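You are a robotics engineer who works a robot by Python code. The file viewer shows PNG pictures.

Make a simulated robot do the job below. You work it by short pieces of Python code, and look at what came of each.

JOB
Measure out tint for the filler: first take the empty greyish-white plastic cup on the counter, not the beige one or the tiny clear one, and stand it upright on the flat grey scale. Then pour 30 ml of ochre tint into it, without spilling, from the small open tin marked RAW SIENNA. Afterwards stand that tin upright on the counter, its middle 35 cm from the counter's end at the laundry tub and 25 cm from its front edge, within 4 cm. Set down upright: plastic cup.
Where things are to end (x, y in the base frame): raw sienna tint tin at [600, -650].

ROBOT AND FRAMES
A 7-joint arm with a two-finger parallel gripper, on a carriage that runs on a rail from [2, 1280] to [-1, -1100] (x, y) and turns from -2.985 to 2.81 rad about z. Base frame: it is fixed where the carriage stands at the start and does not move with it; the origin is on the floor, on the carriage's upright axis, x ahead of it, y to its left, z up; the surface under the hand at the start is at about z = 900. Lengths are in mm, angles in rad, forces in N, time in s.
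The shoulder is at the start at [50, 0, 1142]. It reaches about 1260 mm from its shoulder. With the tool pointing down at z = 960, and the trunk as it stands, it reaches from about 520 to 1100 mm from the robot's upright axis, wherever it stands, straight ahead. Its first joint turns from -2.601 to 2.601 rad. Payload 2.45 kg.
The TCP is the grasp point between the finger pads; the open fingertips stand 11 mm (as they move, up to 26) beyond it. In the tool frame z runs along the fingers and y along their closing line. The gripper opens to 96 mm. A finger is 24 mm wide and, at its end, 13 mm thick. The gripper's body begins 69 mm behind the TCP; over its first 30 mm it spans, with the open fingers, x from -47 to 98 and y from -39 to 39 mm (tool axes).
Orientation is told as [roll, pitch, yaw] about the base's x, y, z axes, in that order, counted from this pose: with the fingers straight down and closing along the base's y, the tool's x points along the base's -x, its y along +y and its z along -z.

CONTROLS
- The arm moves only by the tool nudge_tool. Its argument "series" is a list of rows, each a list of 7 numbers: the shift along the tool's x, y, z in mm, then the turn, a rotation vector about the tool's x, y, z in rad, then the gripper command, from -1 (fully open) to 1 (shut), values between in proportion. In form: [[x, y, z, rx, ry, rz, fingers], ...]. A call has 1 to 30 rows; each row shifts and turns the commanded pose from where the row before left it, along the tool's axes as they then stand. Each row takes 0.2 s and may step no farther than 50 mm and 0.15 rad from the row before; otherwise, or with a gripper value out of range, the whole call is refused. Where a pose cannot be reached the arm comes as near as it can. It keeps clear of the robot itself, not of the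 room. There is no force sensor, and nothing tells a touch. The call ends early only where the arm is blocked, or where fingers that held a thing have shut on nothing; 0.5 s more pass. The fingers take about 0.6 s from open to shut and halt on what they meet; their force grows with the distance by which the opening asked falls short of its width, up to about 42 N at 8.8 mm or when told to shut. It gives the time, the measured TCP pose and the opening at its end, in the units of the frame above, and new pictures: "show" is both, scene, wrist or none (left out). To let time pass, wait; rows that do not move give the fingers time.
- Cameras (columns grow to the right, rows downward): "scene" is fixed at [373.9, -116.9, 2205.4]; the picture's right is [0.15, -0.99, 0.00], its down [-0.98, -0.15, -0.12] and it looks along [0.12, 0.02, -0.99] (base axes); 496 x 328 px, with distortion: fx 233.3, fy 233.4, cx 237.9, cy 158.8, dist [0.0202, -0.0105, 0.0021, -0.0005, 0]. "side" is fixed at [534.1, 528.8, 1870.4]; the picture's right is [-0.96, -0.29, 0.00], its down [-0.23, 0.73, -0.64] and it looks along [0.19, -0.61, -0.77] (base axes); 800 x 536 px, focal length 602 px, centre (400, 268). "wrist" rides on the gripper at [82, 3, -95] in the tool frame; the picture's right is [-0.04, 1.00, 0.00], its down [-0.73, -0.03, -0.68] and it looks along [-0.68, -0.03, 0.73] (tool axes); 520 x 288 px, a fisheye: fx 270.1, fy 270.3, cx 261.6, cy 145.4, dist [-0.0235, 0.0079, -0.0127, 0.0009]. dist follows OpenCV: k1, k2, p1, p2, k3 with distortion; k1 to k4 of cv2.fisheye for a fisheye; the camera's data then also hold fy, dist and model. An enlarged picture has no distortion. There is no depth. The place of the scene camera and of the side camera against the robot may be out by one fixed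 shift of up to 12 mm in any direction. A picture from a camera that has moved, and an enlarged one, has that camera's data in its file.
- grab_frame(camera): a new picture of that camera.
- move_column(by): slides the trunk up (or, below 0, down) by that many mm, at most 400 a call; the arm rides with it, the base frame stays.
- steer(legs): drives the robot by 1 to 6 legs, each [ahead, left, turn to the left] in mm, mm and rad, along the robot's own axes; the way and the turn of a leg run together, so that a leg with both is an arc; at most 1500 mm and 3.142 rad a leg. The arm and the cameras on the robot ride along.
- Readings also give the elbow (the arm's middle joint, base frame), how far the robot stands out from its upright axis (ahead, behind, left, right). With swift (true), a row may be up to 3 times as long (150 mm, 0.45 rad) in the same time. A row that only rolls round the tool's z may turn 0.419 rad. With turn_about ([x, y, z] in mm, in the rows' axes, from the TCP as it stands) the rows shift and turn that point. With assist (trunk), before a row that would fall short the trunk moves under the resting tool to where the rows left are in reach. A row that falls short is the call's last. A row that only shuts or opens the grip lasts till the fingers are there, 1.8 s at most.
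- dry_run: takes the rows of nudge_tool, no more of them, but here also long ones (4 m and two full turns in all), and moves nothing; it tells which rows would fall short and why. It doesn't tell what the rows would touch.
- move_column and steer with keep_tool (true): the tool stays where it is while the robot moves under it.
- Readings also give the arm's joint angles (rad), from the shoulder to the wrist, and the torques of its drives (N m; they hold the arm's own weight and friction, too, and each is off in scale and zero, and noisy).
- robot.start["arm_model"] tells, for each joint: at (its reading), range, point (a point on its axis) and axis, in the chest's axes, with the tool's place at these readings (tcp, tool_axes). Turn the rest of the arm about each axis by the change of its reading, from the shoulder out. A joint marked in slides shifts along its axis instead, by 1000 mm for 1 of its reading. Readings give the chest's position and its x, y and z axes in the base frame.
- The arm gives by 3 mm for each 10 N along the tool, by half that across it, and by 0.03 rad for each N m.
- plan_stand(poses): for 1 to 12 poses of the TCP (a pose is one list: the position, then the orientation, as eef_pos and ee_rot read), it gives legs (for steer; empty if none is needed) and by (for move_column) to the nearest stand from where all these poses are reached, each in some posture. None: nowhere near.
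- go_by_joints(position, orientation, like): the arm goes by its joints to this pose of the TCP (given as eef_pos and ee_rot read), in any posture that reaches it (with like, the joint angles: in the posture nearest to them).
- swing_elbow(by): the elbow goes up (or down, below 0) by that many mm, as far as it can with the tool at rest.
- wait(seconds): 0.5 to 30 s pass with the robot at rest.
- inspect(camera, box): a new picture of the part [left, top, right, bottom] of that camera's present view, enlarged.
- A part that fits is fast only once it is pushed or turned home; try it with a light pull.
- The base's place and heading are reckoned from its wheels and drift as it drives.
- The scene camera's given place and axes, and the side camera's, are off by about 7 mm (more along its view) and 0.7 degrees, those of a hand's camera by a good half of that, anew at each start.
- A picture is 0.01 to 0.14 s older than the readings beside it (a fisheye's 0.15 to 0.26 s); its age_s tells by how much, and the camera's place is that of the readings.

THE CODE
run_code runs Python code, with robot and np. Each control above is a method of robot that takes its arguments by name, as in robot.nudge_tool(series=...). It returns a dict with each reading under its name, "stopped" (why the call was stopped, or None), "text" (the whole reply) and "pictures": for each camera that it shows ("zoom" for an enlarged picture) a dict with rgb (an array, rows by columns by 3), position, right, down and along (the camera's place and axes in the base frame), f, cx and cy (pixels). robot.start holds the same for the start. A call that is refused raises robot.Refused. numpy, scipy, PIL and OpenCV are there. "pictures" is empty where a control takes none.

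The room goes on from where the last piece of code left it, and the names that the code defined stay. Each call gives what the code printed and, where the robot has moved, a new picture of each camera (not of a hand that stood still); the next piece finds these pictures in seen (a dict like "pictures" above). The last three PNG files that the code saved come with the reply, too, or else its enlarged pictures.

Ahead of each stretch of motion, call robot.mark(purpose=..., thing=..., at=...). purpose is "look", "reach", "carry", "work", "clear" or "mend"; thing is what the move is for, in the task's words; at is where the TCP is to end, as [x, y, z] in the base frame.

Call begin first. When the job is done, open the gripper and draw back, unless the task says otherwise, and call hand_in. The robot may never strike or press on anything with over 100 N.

Request:
begin()

```text
The code runs in /workdir/runs/start0.
time: 0.0
eef_pos: [815.7, -448.9, 1186.5]
ee_rot: [0.001, 0.0, 0.0]
finger_gap: 96.0
joint angles: [0.531, 1.857, 0.232, 0.232, 0.0, -1.857, -0.531]
joint torques: [-0.02, 28.0, 10.77, 10.36, -0.17, -0.04, 0.06]
elbow: [734.0, -402.8, 1373.3]
trunk travel left (down, up): [-647.0, 63.0]
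robot x, y, heading: [1.0, -1.3, 0.003]
stands out: [866.0, 267.0, 1490.0, 1310.0]
chest position: [-0.2, 0.5, 1140.9]
chest axes: [[1.0, 0.0, 0.0], [0.0, 1.0, 0.0], [0.0, 0.0, 1.0]]
at 0 s; pictures: scene, wrist, side
```

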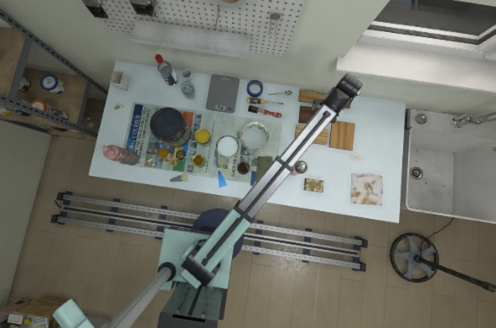

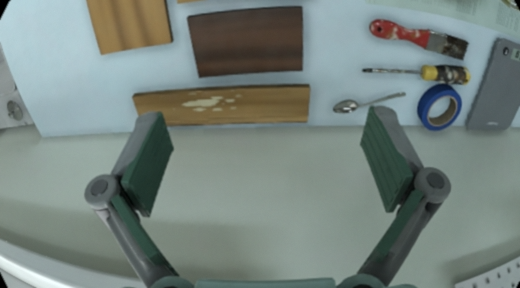

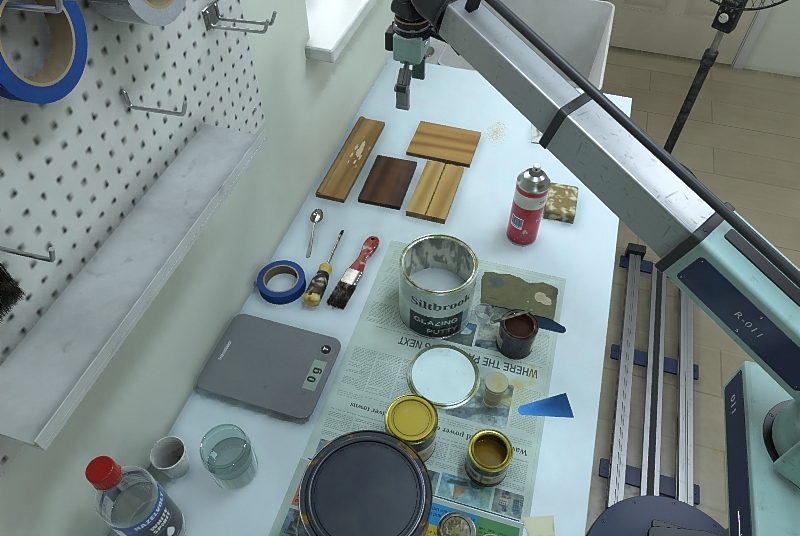

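```python
from PIL import Image
import cv2, json
print(robot.start.keys())
print(robot.start['arm_model'])
print(robot.start['text'])
for k,p in robot.start['pictures'].items():
    print(k,{a:b for a,b in p.items() if a!='rgb'}, p['rgb'].shape)
z1=robot.inspect(camera='side',box=[100,300,380,536])
z2=robot.inspect(camera='side',box=[370,280,620,536])
z3=robot.inspect(camera='scene',box=[90,45,290,195])
for z in (z1,z2,z3):
    p=z['pictures']['zoom']; print({a:b for a,b in p.items() if a!='rgb'}, p['rgb'].shape)
```

```text
dict_keys(['stopped', 'text', 'time', 'eef_pos', 'ee_rot', 'finger_gap', 'joint angles', 'joint torques', 'elbow', 'trunk travel left (down, up)', 'robot x, y, heading', 'stands out', 'chest position', 'chest axes', 'pictures', 'arm_model'])
{'at': [0.53058, 1.85686, 0.23283, 0.23283, 0.0, -1.85686, -0.53041], 'range': [[-2.56563, 2.56563], [0.66323, 2.40855], [0.0, 0.29671], [0.0, 0.29671], [-2.86234, 2.86234], [-2.00713, 2.00713], [-3.00197, 3.00197]], 'point': [[50.0, 0.0, -130.0], [50.0, 0.0, 0.0], [523.9, -278.0, 161.6], [733.1, -400.7, 232.9], [733.1, -400.7, 232.9], [815.8, -449.3, 261.2], [815.8, -449.3, 196.2]], 'axis': [[0.0, 0.0, -1.0], [-0.506, -0.8625, 0.0], [0.8275, -0.4854, 0.2822], [0.8275, -0.4854, 0.2822], [0.8275, -0.4854, 0.2822], [-0.506, -0.8625, 0.0], [0.0, 0.0, -1.0]], 'slides': [False, False, True, True, False, False, False], 'tcp': [815.8, -449.3, 44.6], 'tool_axes': [[-1.0, 0.0001, 0.0], [0.0001, 1.0, 0.0], [0.0, 0.0, -1.0]]}
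time: 0.0
eef_pos: [815.7, -448.9, 1186.5]
ee_rot: [0.001, 0.0, 0.0]
finger_gap: 96.0
joint angles: [0.531, 1.857, 0.232, 0.232, 0.0, -1.857, -0.531]
joint torques: [-0.02, 28.0, 10.77, 10.36, -0.17, -0.04, 0.06]
elbow: [734.0, -402.8, 1373.3]
trunk travel left (down, up): [-647.0, 63.0]
robot x, y, heading: [1.0, -1.3, 0.003]
stands out: [866.0, 267.0, 1490.0, 1310.0]
chest position: [-0.2, 0.5, 1140.9]
chest axes: [[1.0, 0.0, 0.0], [0.0, 1.0, 0.0], [0.0, 0.0, 1.0]]
scene {'position': array([ 373.9, -116.9, 2205.4]), 'right': array([ 0.1529, -0.9882,  0.    ]), 'down': array([-0.981 , -0.1518, -0.121 ]), 'along': array([ 0.1196,  0.0185, -0.9927]), 'f': 233.3, 'cx': 237.9, 'cy': 158.8, 'fy': 233.4, 'dist': array([ 0.0202, -0.0105,  0.0021, -0.0005,  0.    ]), 'model': 'radial', 'age_s': 0.093} (328, 496, 3)
wrist {'position': array([ 733.9, -445.4, 1282.4]), 'right': array([ 4.020e-02,  9.992e-01, -4.000e-04]), 'down': array([ 0.7334, -0.0292,  0.6793]), 'along': array([ 0.6786, -0.0277, -0.734 ]), 'f': 270.1, 'cx': 261.6, 'cy': 145.4, 'fy': 270.3, 'dist': array([-0.0235,  0.0079, -0.0127,  0.0009]), 'model': 'fisheye', 'age_s': 0.205} (288, 520, 3)
side {'position': array([ 534.1,  528.8, 1870.4]), 'right': array([-0.9556, -0.2947,  0.    ]), 'down': array([-0.2265,  0.7344, -0.6397]), 'along': array([ 0.1886, -0.6113, -0.7686]), 'f': 601.6, 'cx': 400.0, 'cy': 268.0, 'age_s': 0.087} (536, 800, 3)
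{'position': array([ 534.1,  528.8, 1870.4]), 'right': array([-0.9556, -0.2947,  0.    ]), 'down': array([-0.2265,  0.7344, -0.6397]), 'along': array([ 0.1886, -0.6113, -0.7686]), 'f': 1366.4, 'cx': 763.4, 'cy': -72.7, 'age_s': 0.087} (536, 800, 3)
{'position': array([ 534.1,  528.8, 1870.4]), 'right': array([-0.9556, -0.2947,  0.    ]), 'down': array([-0.2265,  0.7344, -0.6397]), 'along': array([ 0.1886, -0.6113, -0.7686]), 'f': 1259.7, 'cx': 201.1, 'cy': -25.1, 'age_s': 0.087} (536, 800, 3)
{'position': array([ 373.9, -116.9, 2205.4]), 'right': array([ 0.1529, -0.9882,  0.    ]), 'down': array([-0.981 , -0.1518, -0.121 ]), 'along': array([ 0.1196,  0.0185, -0.9927]), 'f': 505.6, 'cx': 350.7, 'cy': 246.1, 'age_s': 0.093} (324, 496, 3)
at 0 s; pictures: 002_zoom.png, 003_zoom.png, 004_zoom.png
```

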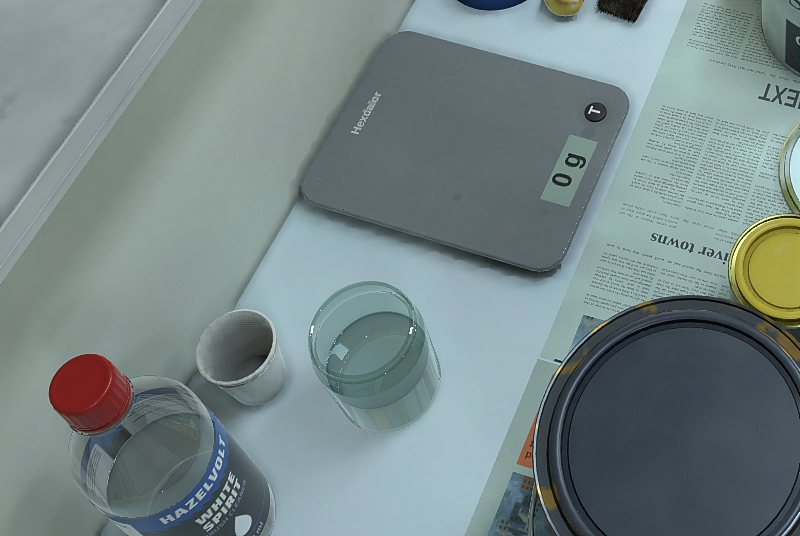

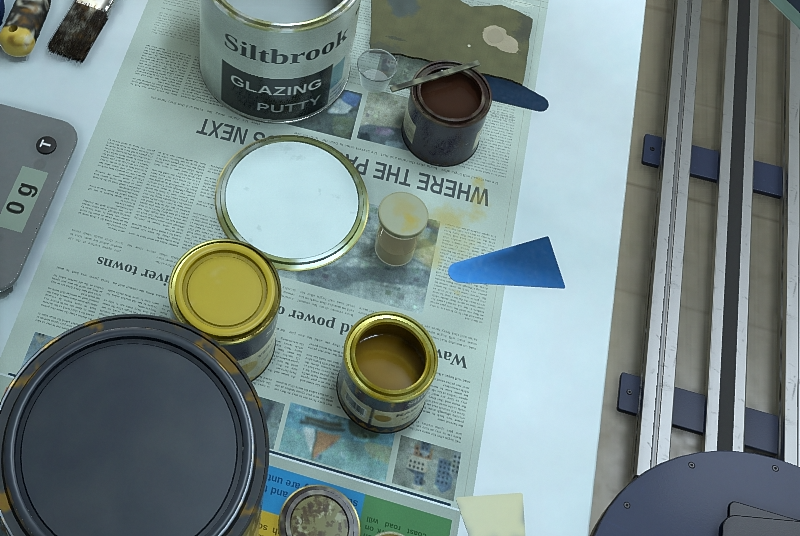

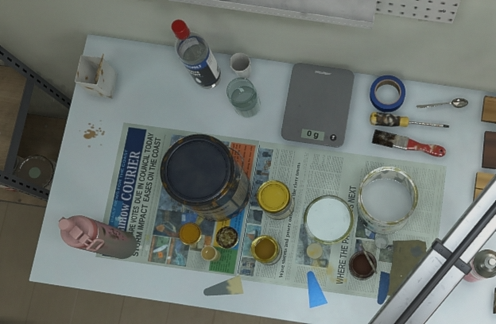

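```python
S=robot.start['pictures']
def zoom(cam,box,name=None,scale=1):
    z=robot.inspect(camera=cam,box=box)['pictures']['zoom']
    if name:
        im=Image.fromarray(z['rgb'])
        if scale!=1: im=im.resize((int(im.width*scale),int(im.height*scale)),Image.LANCZOS)
        im.save(name)
    return z
zc=zoom('side',[110,410,245,500],'a.png')
zt=zoom('side',[425,410,560,500],'b.png')
zs=zoom('scene',[145,45,228,100],'c.png',2)
for p in (zc,zt,zs): print({a:b for a,b in p.items() if a!='rgb'}, p['rgb'].shape)
```

```text
{'position': array([ 534.1,  528.8, 1870.4]), 'right': array([-0.9556, -0.2947,  0.    ]), 'down': array([-0.2265,  0.7344, -0.6397]), 'along': array([ 0.1886, -0.6113, -0.7686]), 'f': 3565.2, 'cx': 1718.5, 'cy': -840.1, 'age_s': 0.087} (536, 800, 3)
{'position': array([ 534.1,  528.8, 1870.4]), 'right': array([-0.9556, -0.2947,  0.    ]), 'down': array([-0.2265,  0.7344, -0.6397]), 'along': array([ 0.1886, -0.6113, -0.7686]), 'f': 3565.2, 'cx': -148.1, 'cy': -840.1, 'age_s': 0.087} (536, 800, 3)
{'position': array([ 373.9, -116.9, 2205.4]), 'right': array([ 0.1529, -0.9882,  0.    ]), 'down': array([-0.981 , -0.1518, -0.121 ]), 'along': array([ 0.1196,  0.0185, -0.9927]), 'f': 1376.1, 'cx': 550.0, 'cy': 670.2, 'age_s': 0.093} (324, 496, 3)
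at 0 s; pictures: a.png, b.png, c.png
```

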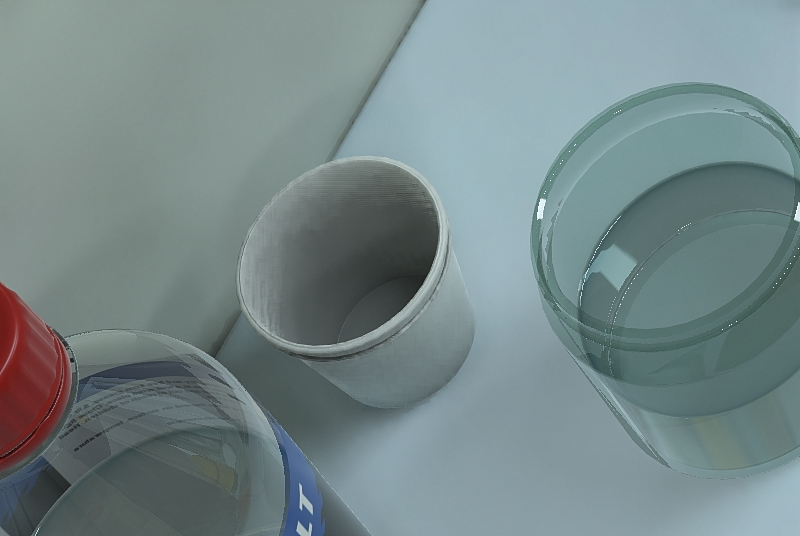

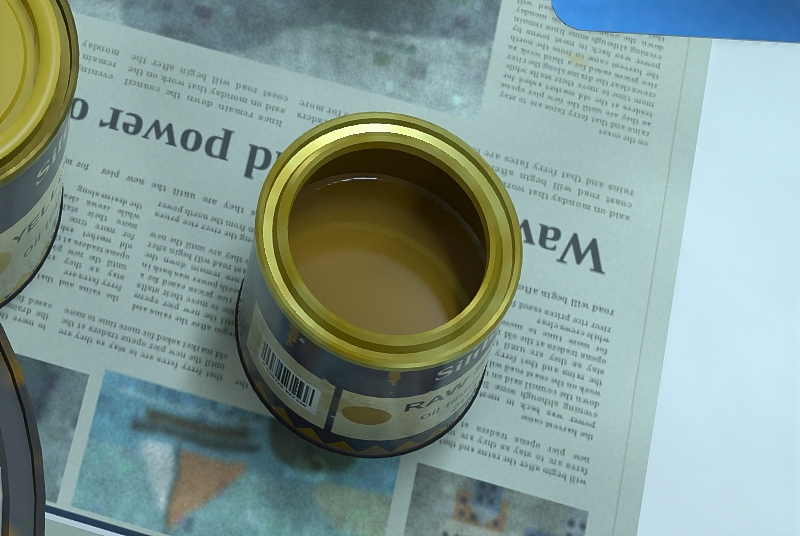

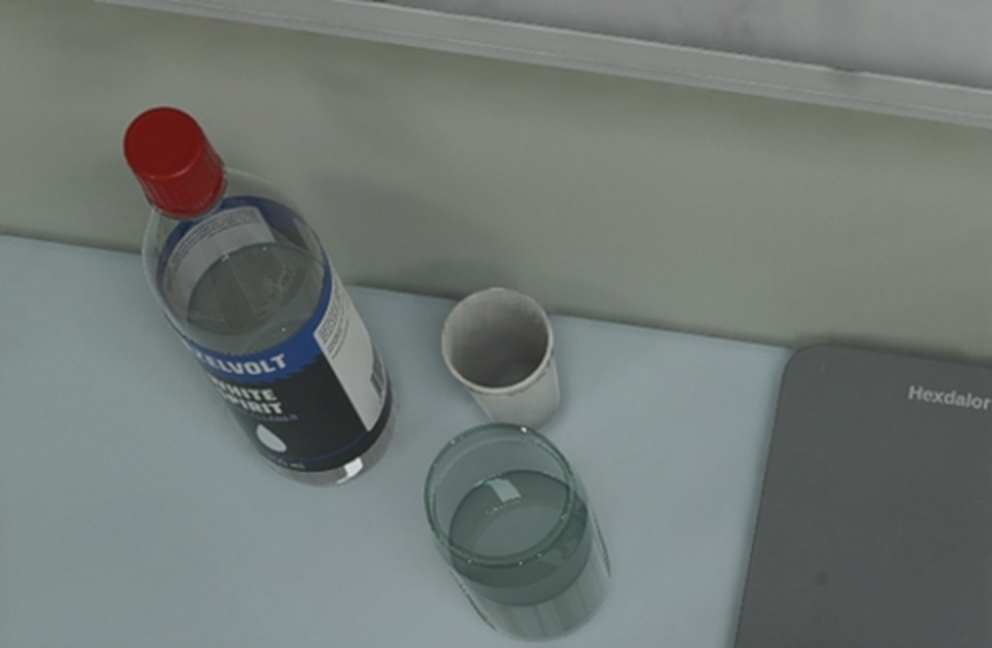

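```python
def ray(p,u,v):
    if p.get('model')=='radial':
        K=np.array([[p['f'],0,p['cx']],[0,p.get('fy',p['f']),p['cy']],[0,0,1]])
        x,y=cv2.undistortPoints(np.array([[[u,v]]],float),K,np.array(p['dist']))[0,0]
    elif p.get('model')=='fisheye':
        K=np.array([[p['f'],0,p['cx']],[0,p.get('fy',p['f']),p['cy']],[0,0,1]])
        x,y=cv2.fisheye.undistortPoints(np.array([[[u,v]]],float),K,np.array(p['dist']))[0,0]
    else:
        x,y=(u-p['cx'])/p['f'],(v-p['cy'])/p['f']
    d=x*np.array(p['right'])+y*np.array(p['down'])+np.array(p['along'])
    return np.array(p['position'],float),d/np.linalg.norm(d)
def onz(p,u,v,z):
    o,d=ray(p,u,v); return o+d*(z-o[2])/d[2]
def tri(*rs):
    A=np.zeros((3,3));b=np.zeros(3)
    for o,d in rs:
        M=np.eye(3)-np.outer(d,d);A+=M;b+=M@o
    X=np.linalg.solve(A,b)
    return X,[float(np.linalg.norm(np.cross(X-o,d))) for o,d in rs]
def proj(p,X):
    X=np.atleast_2d(np.array(X,float))-p['position']
    c=np.stack([X@p['right'],X@p['down'],X@p['along']],1)
    K=np.array([[p['f'],0,p['cx']],[0,p.get('fy',p['f']),p['cy']],[0,0,1]])
    if p.get('model')=='radial':
        return cv2.projectPoints(c,np.zeros(3),np.zeros(3),K,np.array(p['dist']))[0][:,0]
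    if p.get('model')=='fisheye':
        return cv2.fisheye.projectPoints(c[None],np.zeros(3),np.zeros(3),K,np.array(p['dist']))[0][0]
    return np.stack([p['cx']+p['f']*c[:,0]/c[:,2],p['cy']+p['f']*c[:,1]/c[:,2]],1)
np.set_printoptions(precision=3,suppress=True)
print('cup rim',tri(ray(zc,343,257),ray(zs,498/2,340/2)))
print('glass rim',tri(ray(zc,676,213),ray(zs,506/2,495/2)))
zt2=zoom('scene',[160,132,243,187],'a.png',2)
zsc=zoom('scene',[190,65,273,120],'b.png',2)
zall=zoom('scene',[270,70,450,235],'c.png',2)
for p in (zt2,zsc,zall): print({a:b for a,b in p.items() if a!='rgb'}, p['rgb'].shape)
```

```text
cup rim (array([980.012, 270.53 , 948.324]), [17.67541491707082, 17.67541491707053])
glass rim (array([890.299, 243.067, 977.347]), [16.516296401136707, 16.51629640113668])
{'position': array([ 373.9, -116.9, 2205.4]), 'right': array([ 0.153, -0.988,  0.   ]), 'down': array([-0.981, -0.152, -0.121]), 'along': array([ 0.12 ,  0.018, -0.993]), 'f': 1376.1, 'cx': 462.1, 'cy': 157.8, 'age_s': 0.093} (324, 496, 3)
{'position': array([ 373.9, -116.9, 2205.4]), 'right': array([ 0.153, -0.988,  0.   ]), 'down': array([-0.981, -0.152, -0.121]), 'along': array([ 0.12 ,  0.018, -0.993]), 'f': 1376.1, 'cx': 285.7, 'cy': 552.7, 'age_s': 0.093} (324, 496, 3)
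{'position': array([ 373.9, -116.9, 2205.4]), 'right': array([ 0.153, -0.988,  0.   ]), 'down': array([-0.981, -0.152, -0.121]), 'along': array([ 0.12 ,  0.018, -0.993]), 'f': 459.8, 'cx': 8.7, 'cy': 174.8, 'age_s': 0.093} (324, 496, 3)
at 0 s; pictures: a.png, b.png, c.png
```

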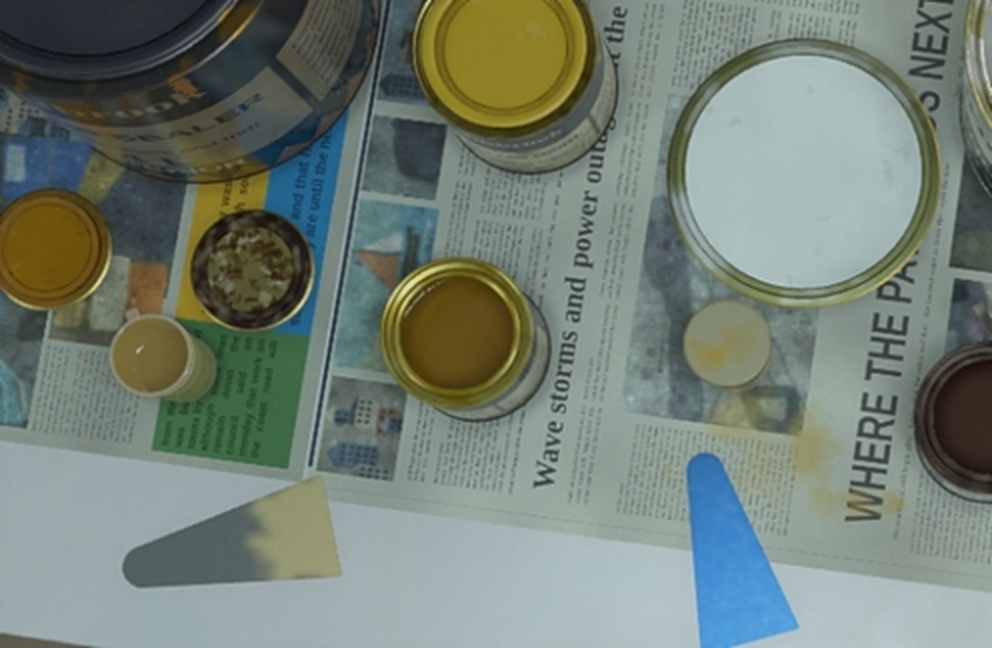

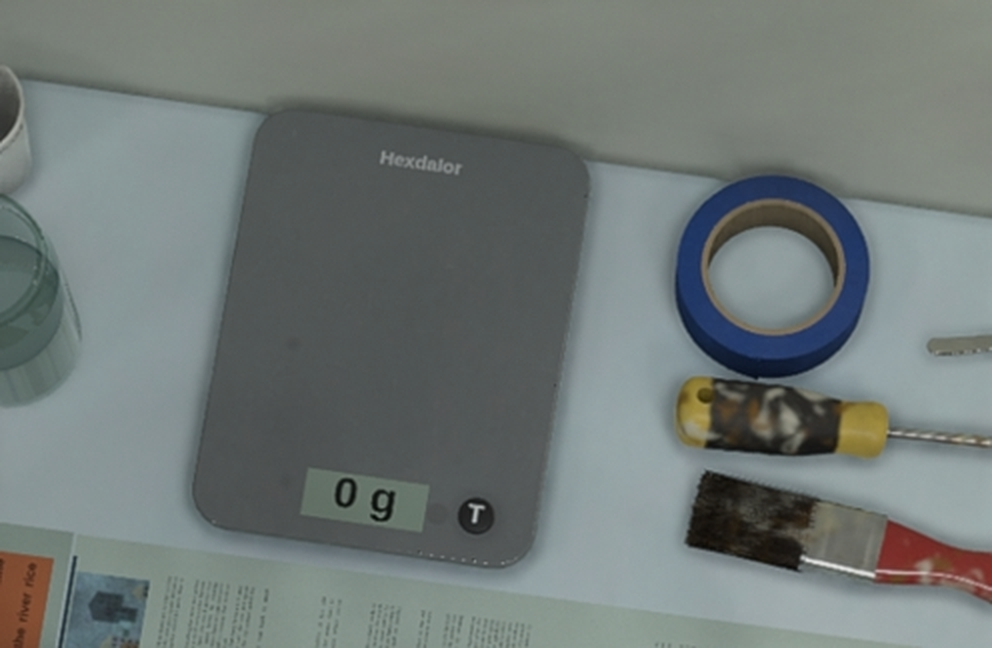

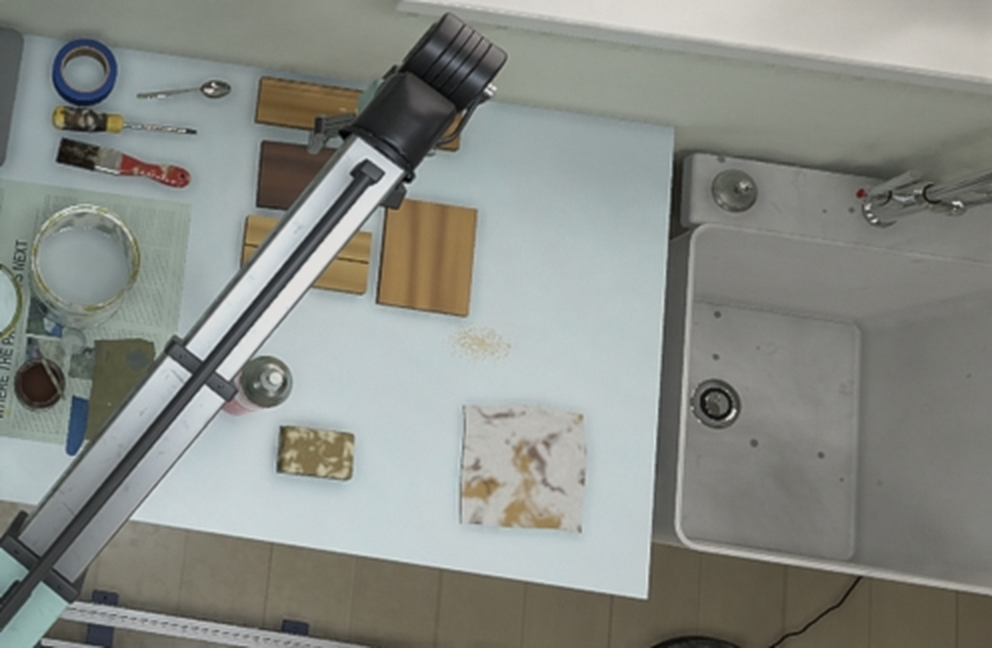

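```python
import time
def tiles(cam,x0,y0,x1,y1,w,h):
    out=[]
    nx=int(np.ceil((x1-x0-w)/(w*0.92)))+1; ny=int(np.ceil((y1-y0-h)/(h*0.92)))+1
    for x in np.linspace(x0,x1-w,max(nx,1)):
        for y in np.linspace(y0,y1-h,max(ny,1)):
            out.append(robot.inspect(camera=cam,box=[int(x),int(y),int(x)+w,int(y)+h])['pictures']['zoom'])
    return out
t0=time.time()
T={}
T['scene']=tiles('scene',80,50,420,230,99,66)
T['side']=tiles('side',70,40,650,536,270,180)
T['wrist']=tiles('wrist',0,0,520,150,160,88)
print({k:len(v) for k,v in T.items()},time.time()-t0)
for p in T['wrist']: print({a:b for a,b in p.items() if a!='rgb'}, p['rgb'].shape)
def rect(ts,z=900,xr=(300,1100),yr=(-1100,800),s=1.0,fix=None):
    # image: cols = -y, rows = -x
    ys=yr[1]-np.arange(int((yr[1]-yr[0])*s))/s; xs=xr[1]-np.arange(int((xr[1]-xr[0])*s))/s
    Y,X=np.meshgrid(ys,xs); P=np.stack([X,Y,np.full_like(X,z)],-1).reshape(-1,3)
    out=np.zeros(X.shape+(3,),np.uint8); best=np.full(X.shape,-1.0)
    for p in ts:
        q=fix(p) if fix else p
        uv=proj(q,P).reshape(X.shape+(2,)).astype(np.float32)
        H,W=p['rgb'].shape[:2]
        m=np.minimum(np.minimum(uv[...,0],W-1-uv[...,0]),np.minimum(uv[...,1],H-1-uv[...,1]))
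        m[((P-q['position'])@q['along']).reshape(X.shape)<=0]=-1
        im=cv2.remap(p['rgb'],uv[...,0],uv[...,1],cv2.INTER_LINEAR)
        k=(m>best)&(m>0); out[k]=im[k]; best[k]=m[k]
    return out
RM={k:rect(v) for k,v in T.items()}
for k,n in zip(RM,'abc'): Image.fromarray(RM[k]).save(n+'.png')
```

```text
{'scene': 12, 'side': 9, 'wrist': 8} 16.968694925308228
{'position': array([ 733.9, -445.4, 1282.4]), 'right': array([ 0.04 ,  0.999, -0.   ]), 'down': array([ 0.733, -0.029,  0.679]), 'along': array([ 0.679, -0.028, -0.734]), 'f': 271.3, 'cx': 581.6, 'cy': 581.6, 'age_s': 0.205} (520, 520, 3)
{'position': array([ 733.9, -445.4, 1282.4]), 'right': array([ 0.04 ,  0.999, -0.   ]), 'down': array([ 0.733, -0.029,  0.679]), 'along': array([ 0.679, -0.028, -0.734]), 'f': 411.1, 'cx': 682.7, 'cy': 363.0, 'age_s': 0.205} (520, 520, 3)
{'position': array([ 733.9, -445.4, 1282.4]), 'right': array([ 0.04 ,  0.999, -0.   ]), 'down': array([ 0.733, -0.029,  0.679]), 'along': array([ 0.679, -0.028, -0.734]), 'f': 701.6, 'cx': 466.2, 'cy': 574.8, 'age_s': 0.205} (520, 520, 3)
{'position': array([ 733.9, -445.4, 1282.4]), 'right': array([ 0.04 ,  0.999, -0.   ]), 'down': array([ 0.733, -0.029,  0.679]), 'along': array([ 0.679, -0.028, -0.734]), 'f': 768.0, 'cx': 465.7, 'cy': 389.6, 'age_s': 0.205} (520, 520, 3)
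{'position': array([ 733.9, -445.4, 1282.4]), 'right': array([ 0.04 ,  0.999, -0.   ]), 'down': array([ 0.733, -0.029,  0.679]), 'along': array([ 0.679, -0.028, -0.734]), 'f': 706.8, 'cx': 63.3, 'cy': 576.0, 'age_s': 0.205} (520, 520, 3)
{'position': array([ 733.9, -445.4, 1282.4]), 'right': array([ 0.04 ,  0.999, -0.   ]), 'down': array([ 0.733, -0.029,  0.679]), 'along': array([ 0.679, -0.028, -0.734]), 'f': 773.1, 'cx': 63.9, 'cy': 389.7, 'age_s': 0.205} (520, 520, 3)
{'position': array([ 733.9, -445.4, 1282.4]), 'right': array([ 0.04 ,  0.999, -0.   ]), 'down': array([ 0.733, -0.029,  0.679]), 'along': array([ 0.679, -0.028, -0.734]), 'f': 271.2, 'cx': -61.7, 'cy': 581.3, 'age_s': 0.205} (520, 520, 3)
{'position': array([ 733.9, -445.4, 1282.4]), 'right': array([ 0.04 ,  0.999, -0.   ]), 'down': array([ 0.733, -0.029,  0.679]), 'along': array([ 0.679, -0.028, -0.734]), 'f': 423.6, 'cx': -162.3, 'cy': 364.1, 'age_s': 0.205} (520, 520, 3)
at 0 s; pictures: a.png, b.png, c.png
```

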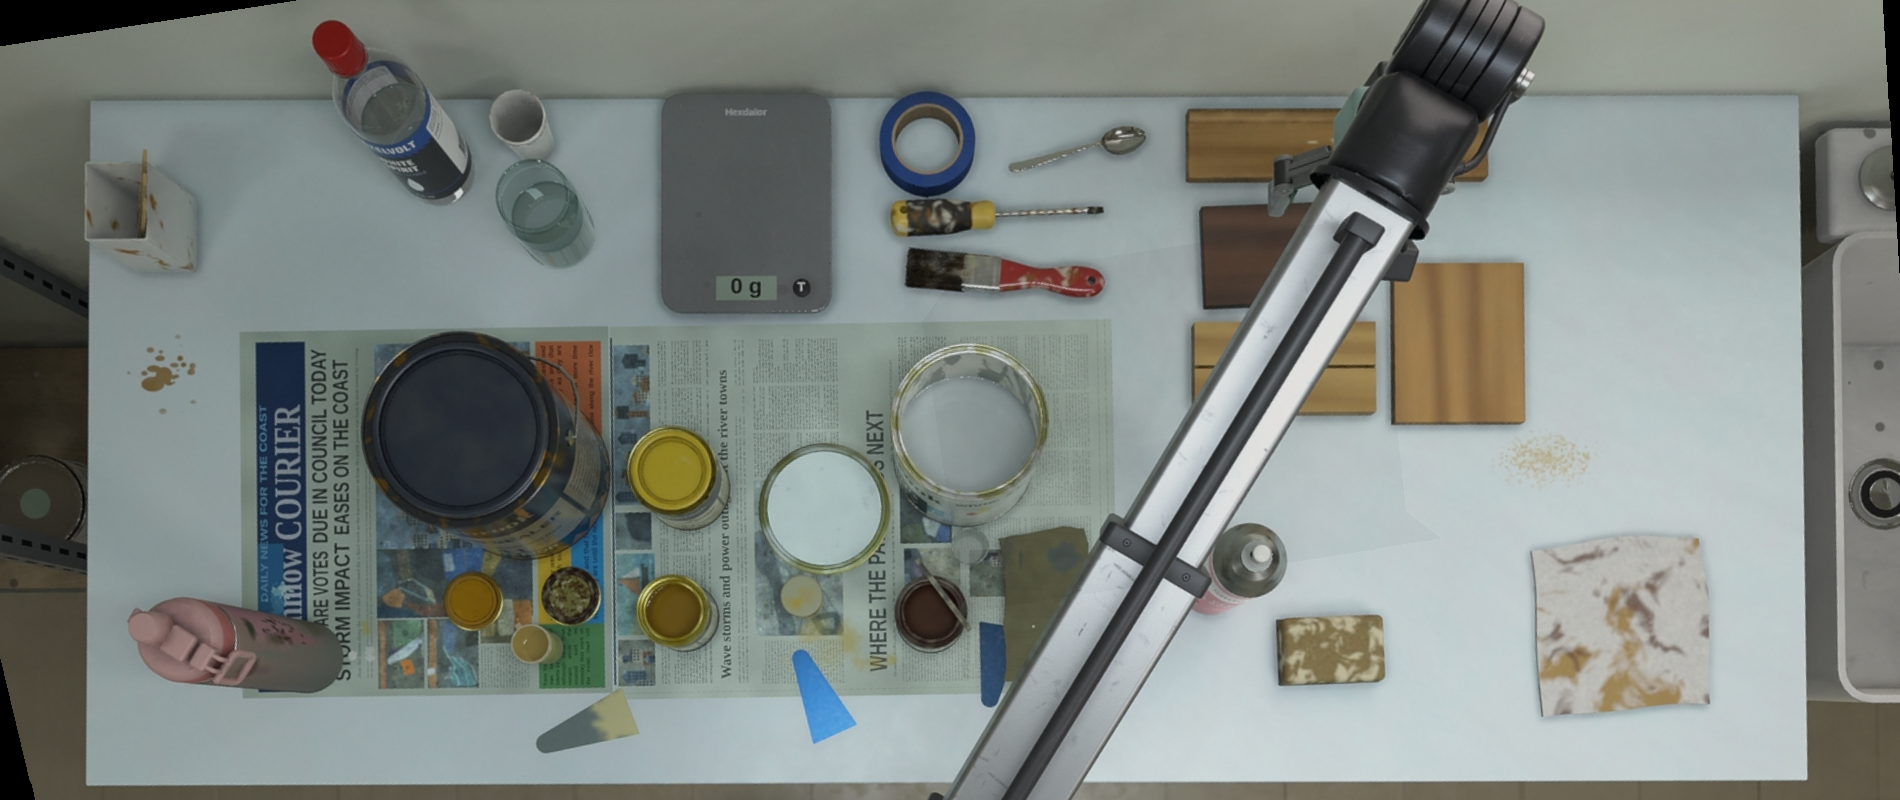

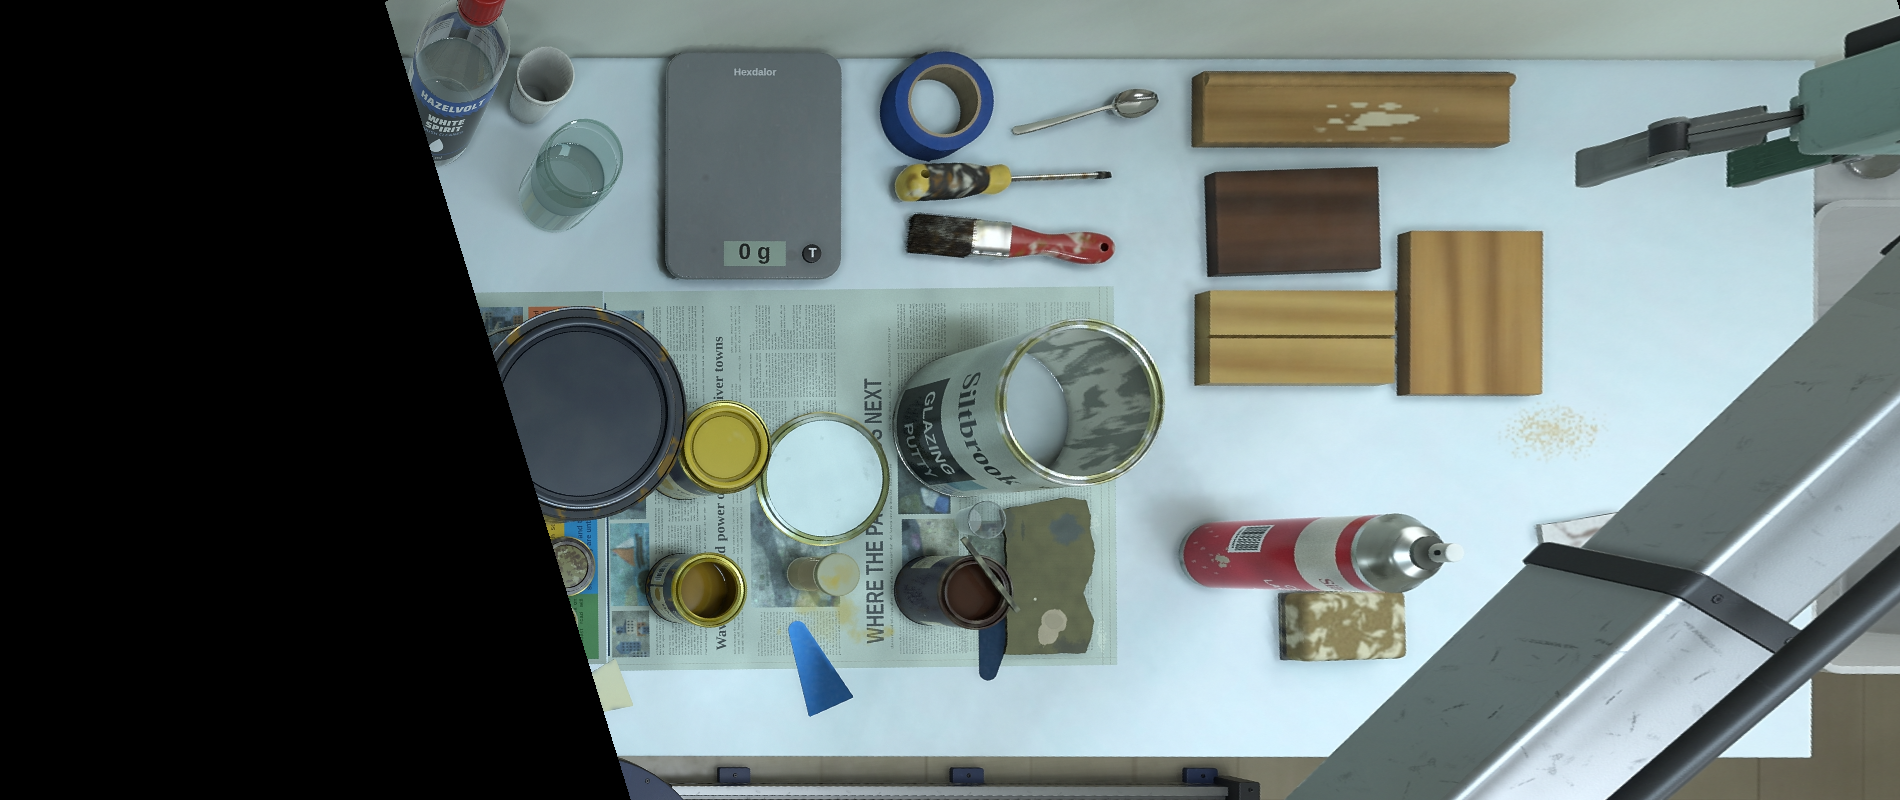

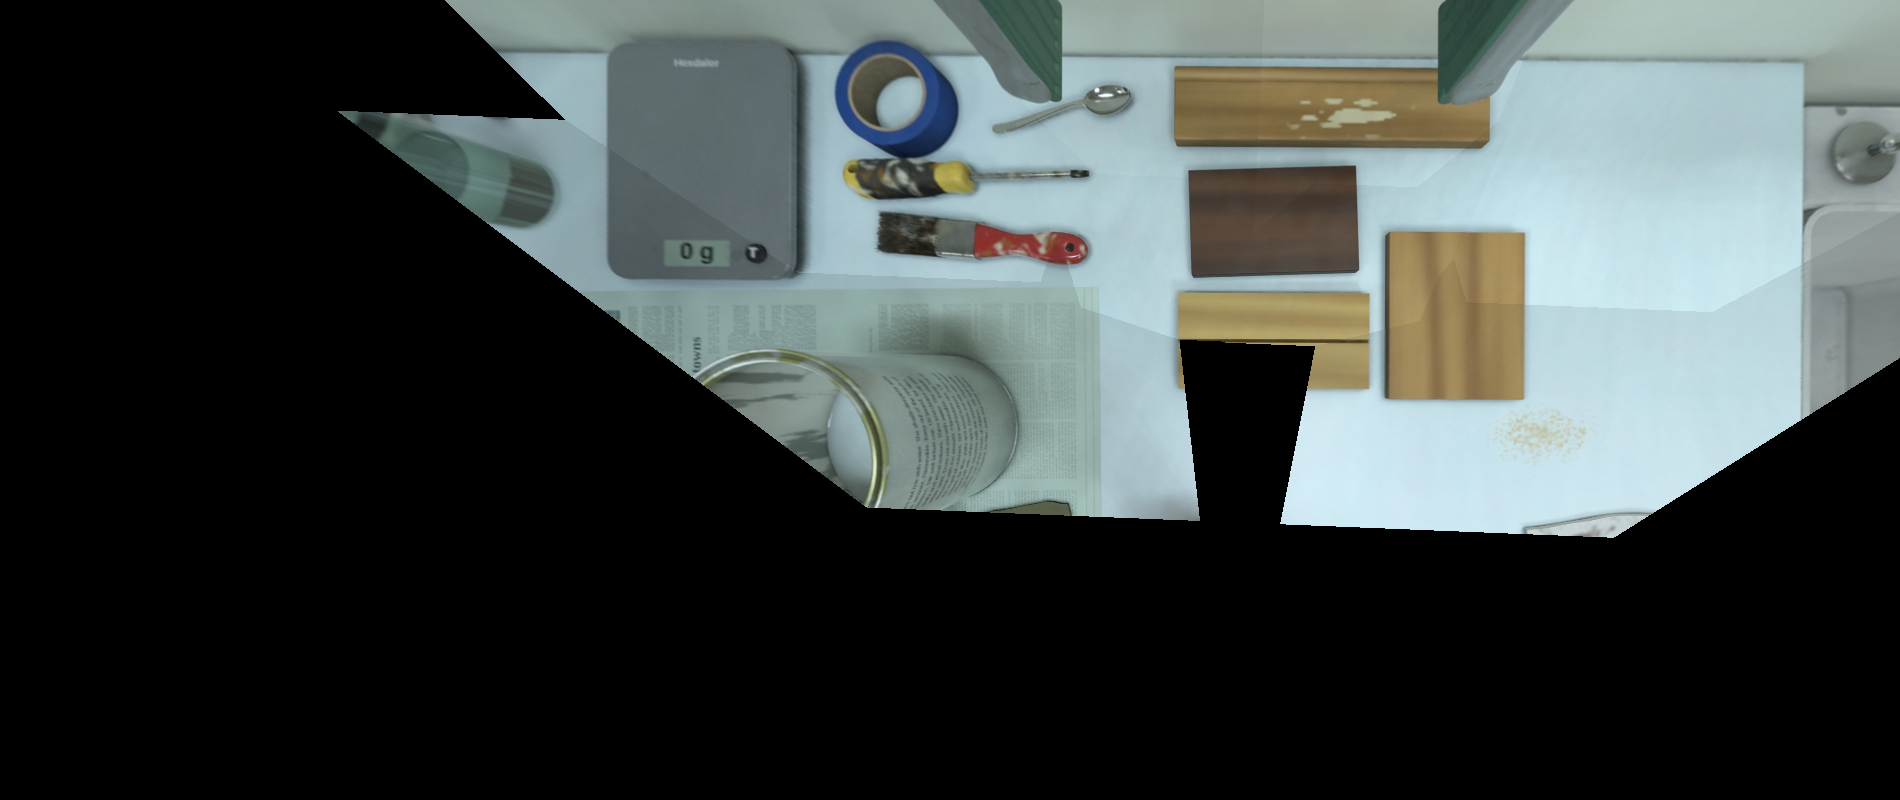

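```python
zg=zoom('side',[330,0,510,120],'a.png')
zsh=zoom('scene',[100,0,300,110],'b.png',2)
zg2=zoom('scene',[300,60,390,125],'c.png',2)
```

```text
at 0 s; pictures: a.png, b.png, c.png
```

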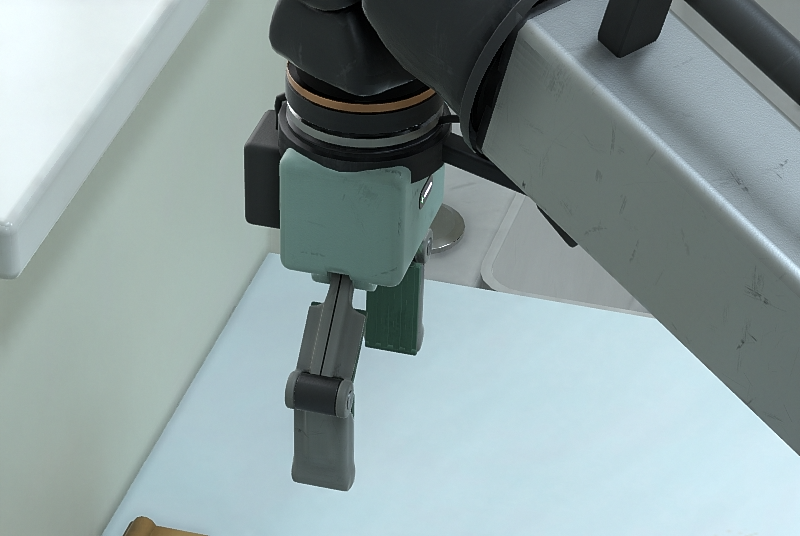

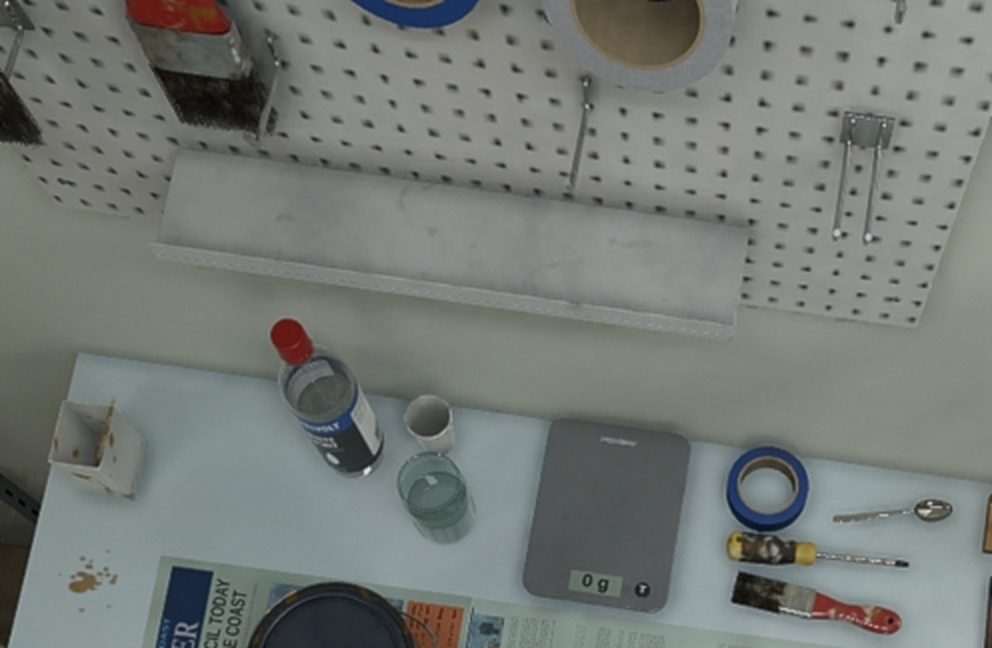

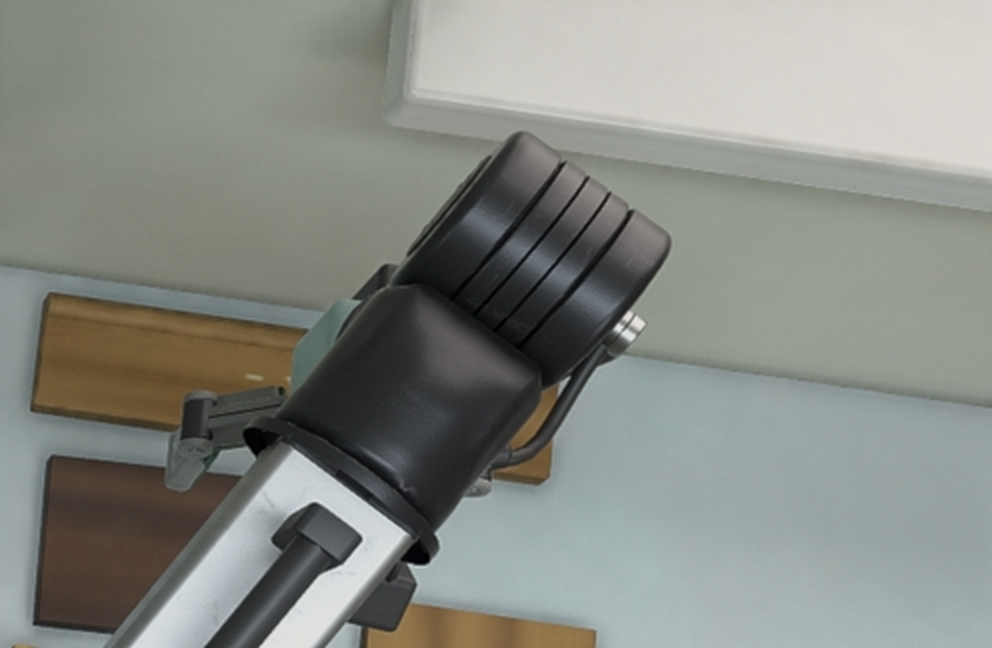

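```python
from scipy.spatial.transform import Rotation as Rot
from scipy.optimize import least_squares
def prep(im,s=1.5):
    g=cv2.cvtColor(im,cv2.COLOR_RGB2GRAY).astype(np.float32)
    return cv2.GaussianBlur(g,(0,0),s)-cv2.GaussianBlur(g,(0,0),12)
G={k:prep(v) for k,v in RM.items()}
def match(A,B,c,r,dc,dr,h=22,w=16):
    t=A[r-h:r+h+1,c-h:c+h+1]; s=B[r+dr-h-w:r+dr+h+w+1,c+dc-h-w:c+dc+h+w+1]
    m=cv2.matchTemplate(s,t,cv2.TM_CCOEFF_NORMED); j,i=np.unravel_index(m.argmax(),m.shape)
    if not(0<i<2*w and 0<j<2*w): return None
    fx=0.5*(m[j,i-1]-m[j,i+1])/(m[j,i-1]-2*m[j,i]+m[j,i+1]); fy=0.5*(m[j-1,i]-m[j+1,i])/(m[j-1,i]-2*m[j,i]+m[j+1,i])
    return c+dc-w+i+fx,r+dr-w+j+fy,m.max()
# side rectified points (col,row,flat?)
pts=[(720,355,1),(874,400,1),(874,620,1),(720,648,1),(630,550,1),(630,635,1),(812,705,1),(848,695,1),(797,630,1),(1100,300,1),(1553,430,1),(825,315,1),(665,315,1),(755,72,0),(754,252,0),(812,253,0),(1542,232,0),(1542,395,0),(1104,246,0)]
M=[]
for c,r,fl in pts:
    a=match(G['side'],G['scene'],c,r,-6,32,h=18)
    b=match(G['side'],G['wrist'],c,r,-20 if (fl or c>1000) else -56,0,h=18,w=20) if r<440 else None
    print((c,r,fl),None if a is None else np.round(a,2),None if b is None else np.round(b,2))
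    M.append((c,r,fl,a,b))
zA=zoom('side',[170,0,380,140],'a.png')
zB=zoom('side',[0,330,180,450],'b.png')
zC=zoom('side',[60,60,240,180],'c.png')
```

```text
(720, 355, 1) [724.01 388.18   0.99] [697.95 350.03   0.61]
(874, 400, 1) [875.98 431.57   0.77] None
(874, 620, 1) [877.04 648.21   0.99] None
(720, 648, 1) [724.99 676.39   0.88] None
(630, 550, 1) None None
(630, 635, 1) [635.96 663.89   0.99] None
(812, 705, 1) [816.07 732.18   0.98] None
(848, 695, 1) [851.41 722.39   0.99] None
(797, 630, 1) [800.6  658.31   0.96] None
(1100, 300, 1) [1098.32  333.37    0.77] None
(1553, 430, 1) [1545.89  457.77    0.98] [1541.54  432.64    0.96]
(825, 315, 1) [827.17 348.76   0.92] [805.46 314.92   0.95]
(665, 315, 1) [668.81 350.69   0.78] [641.43 309.59   0.95]
(755, 72, 0) [745.88 111.99   1.  ] [696.68  62.77   0.99]
(754, 252, 0) [745.64 286.45   0.97] [696.49 251.66   0.92]
(812, 253, 0) [801.23 287.08   0.91] [753.58 252.64   0.65]
(1542, 232, 0) [1523.97  262.89    0.97] [1524.61  232.79    0.98]
(1542, 395, 0) [1525.5   425.3     0.96] [1524.69  399.68    0.98]
(1104, 246, 0) [1093.96  280.02    0.87] [1080.97  246.95    0.77]
at 0 s; pictures: a.png, b.png, c.png
```

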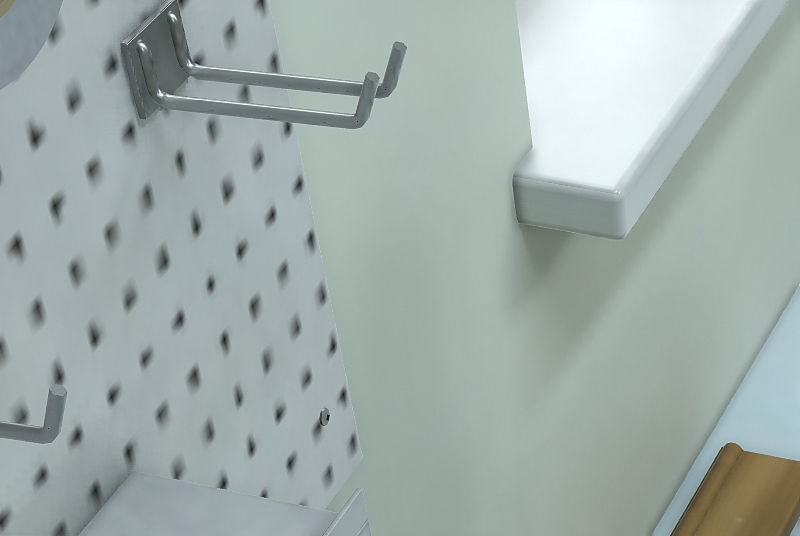

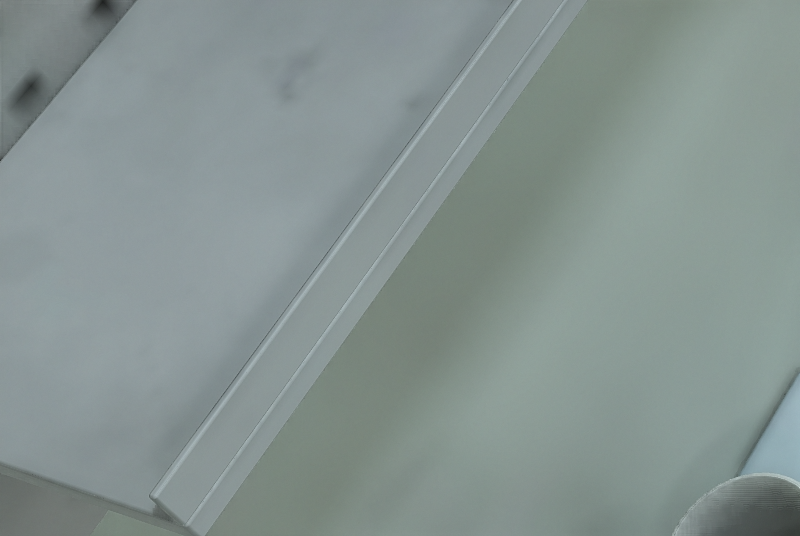

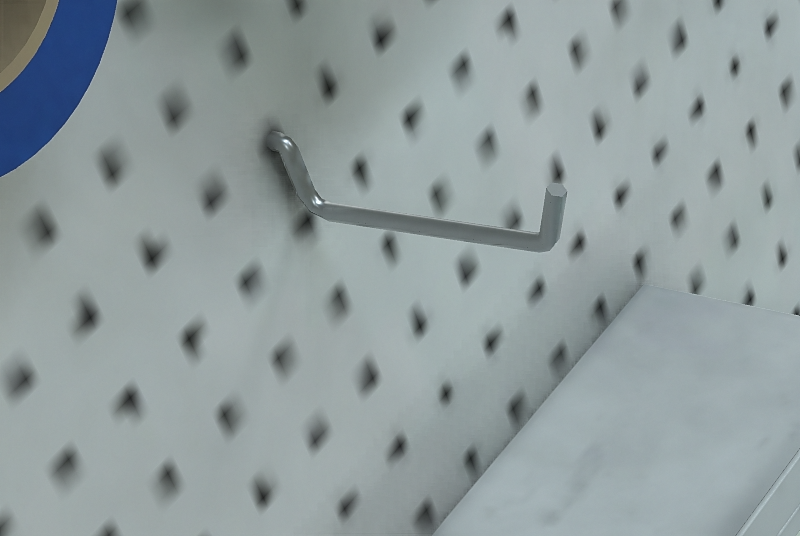

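```python
zD=zoom('scene',[215,10,298,72],'a.png',2)
zE=zoom('side',[560,60,695,150],'b.png')
zF=zoom('scene',[110,10,193,65],'c.png',2)
```

```text
at 0 s; pictures: a.png, b.png, c.png
```

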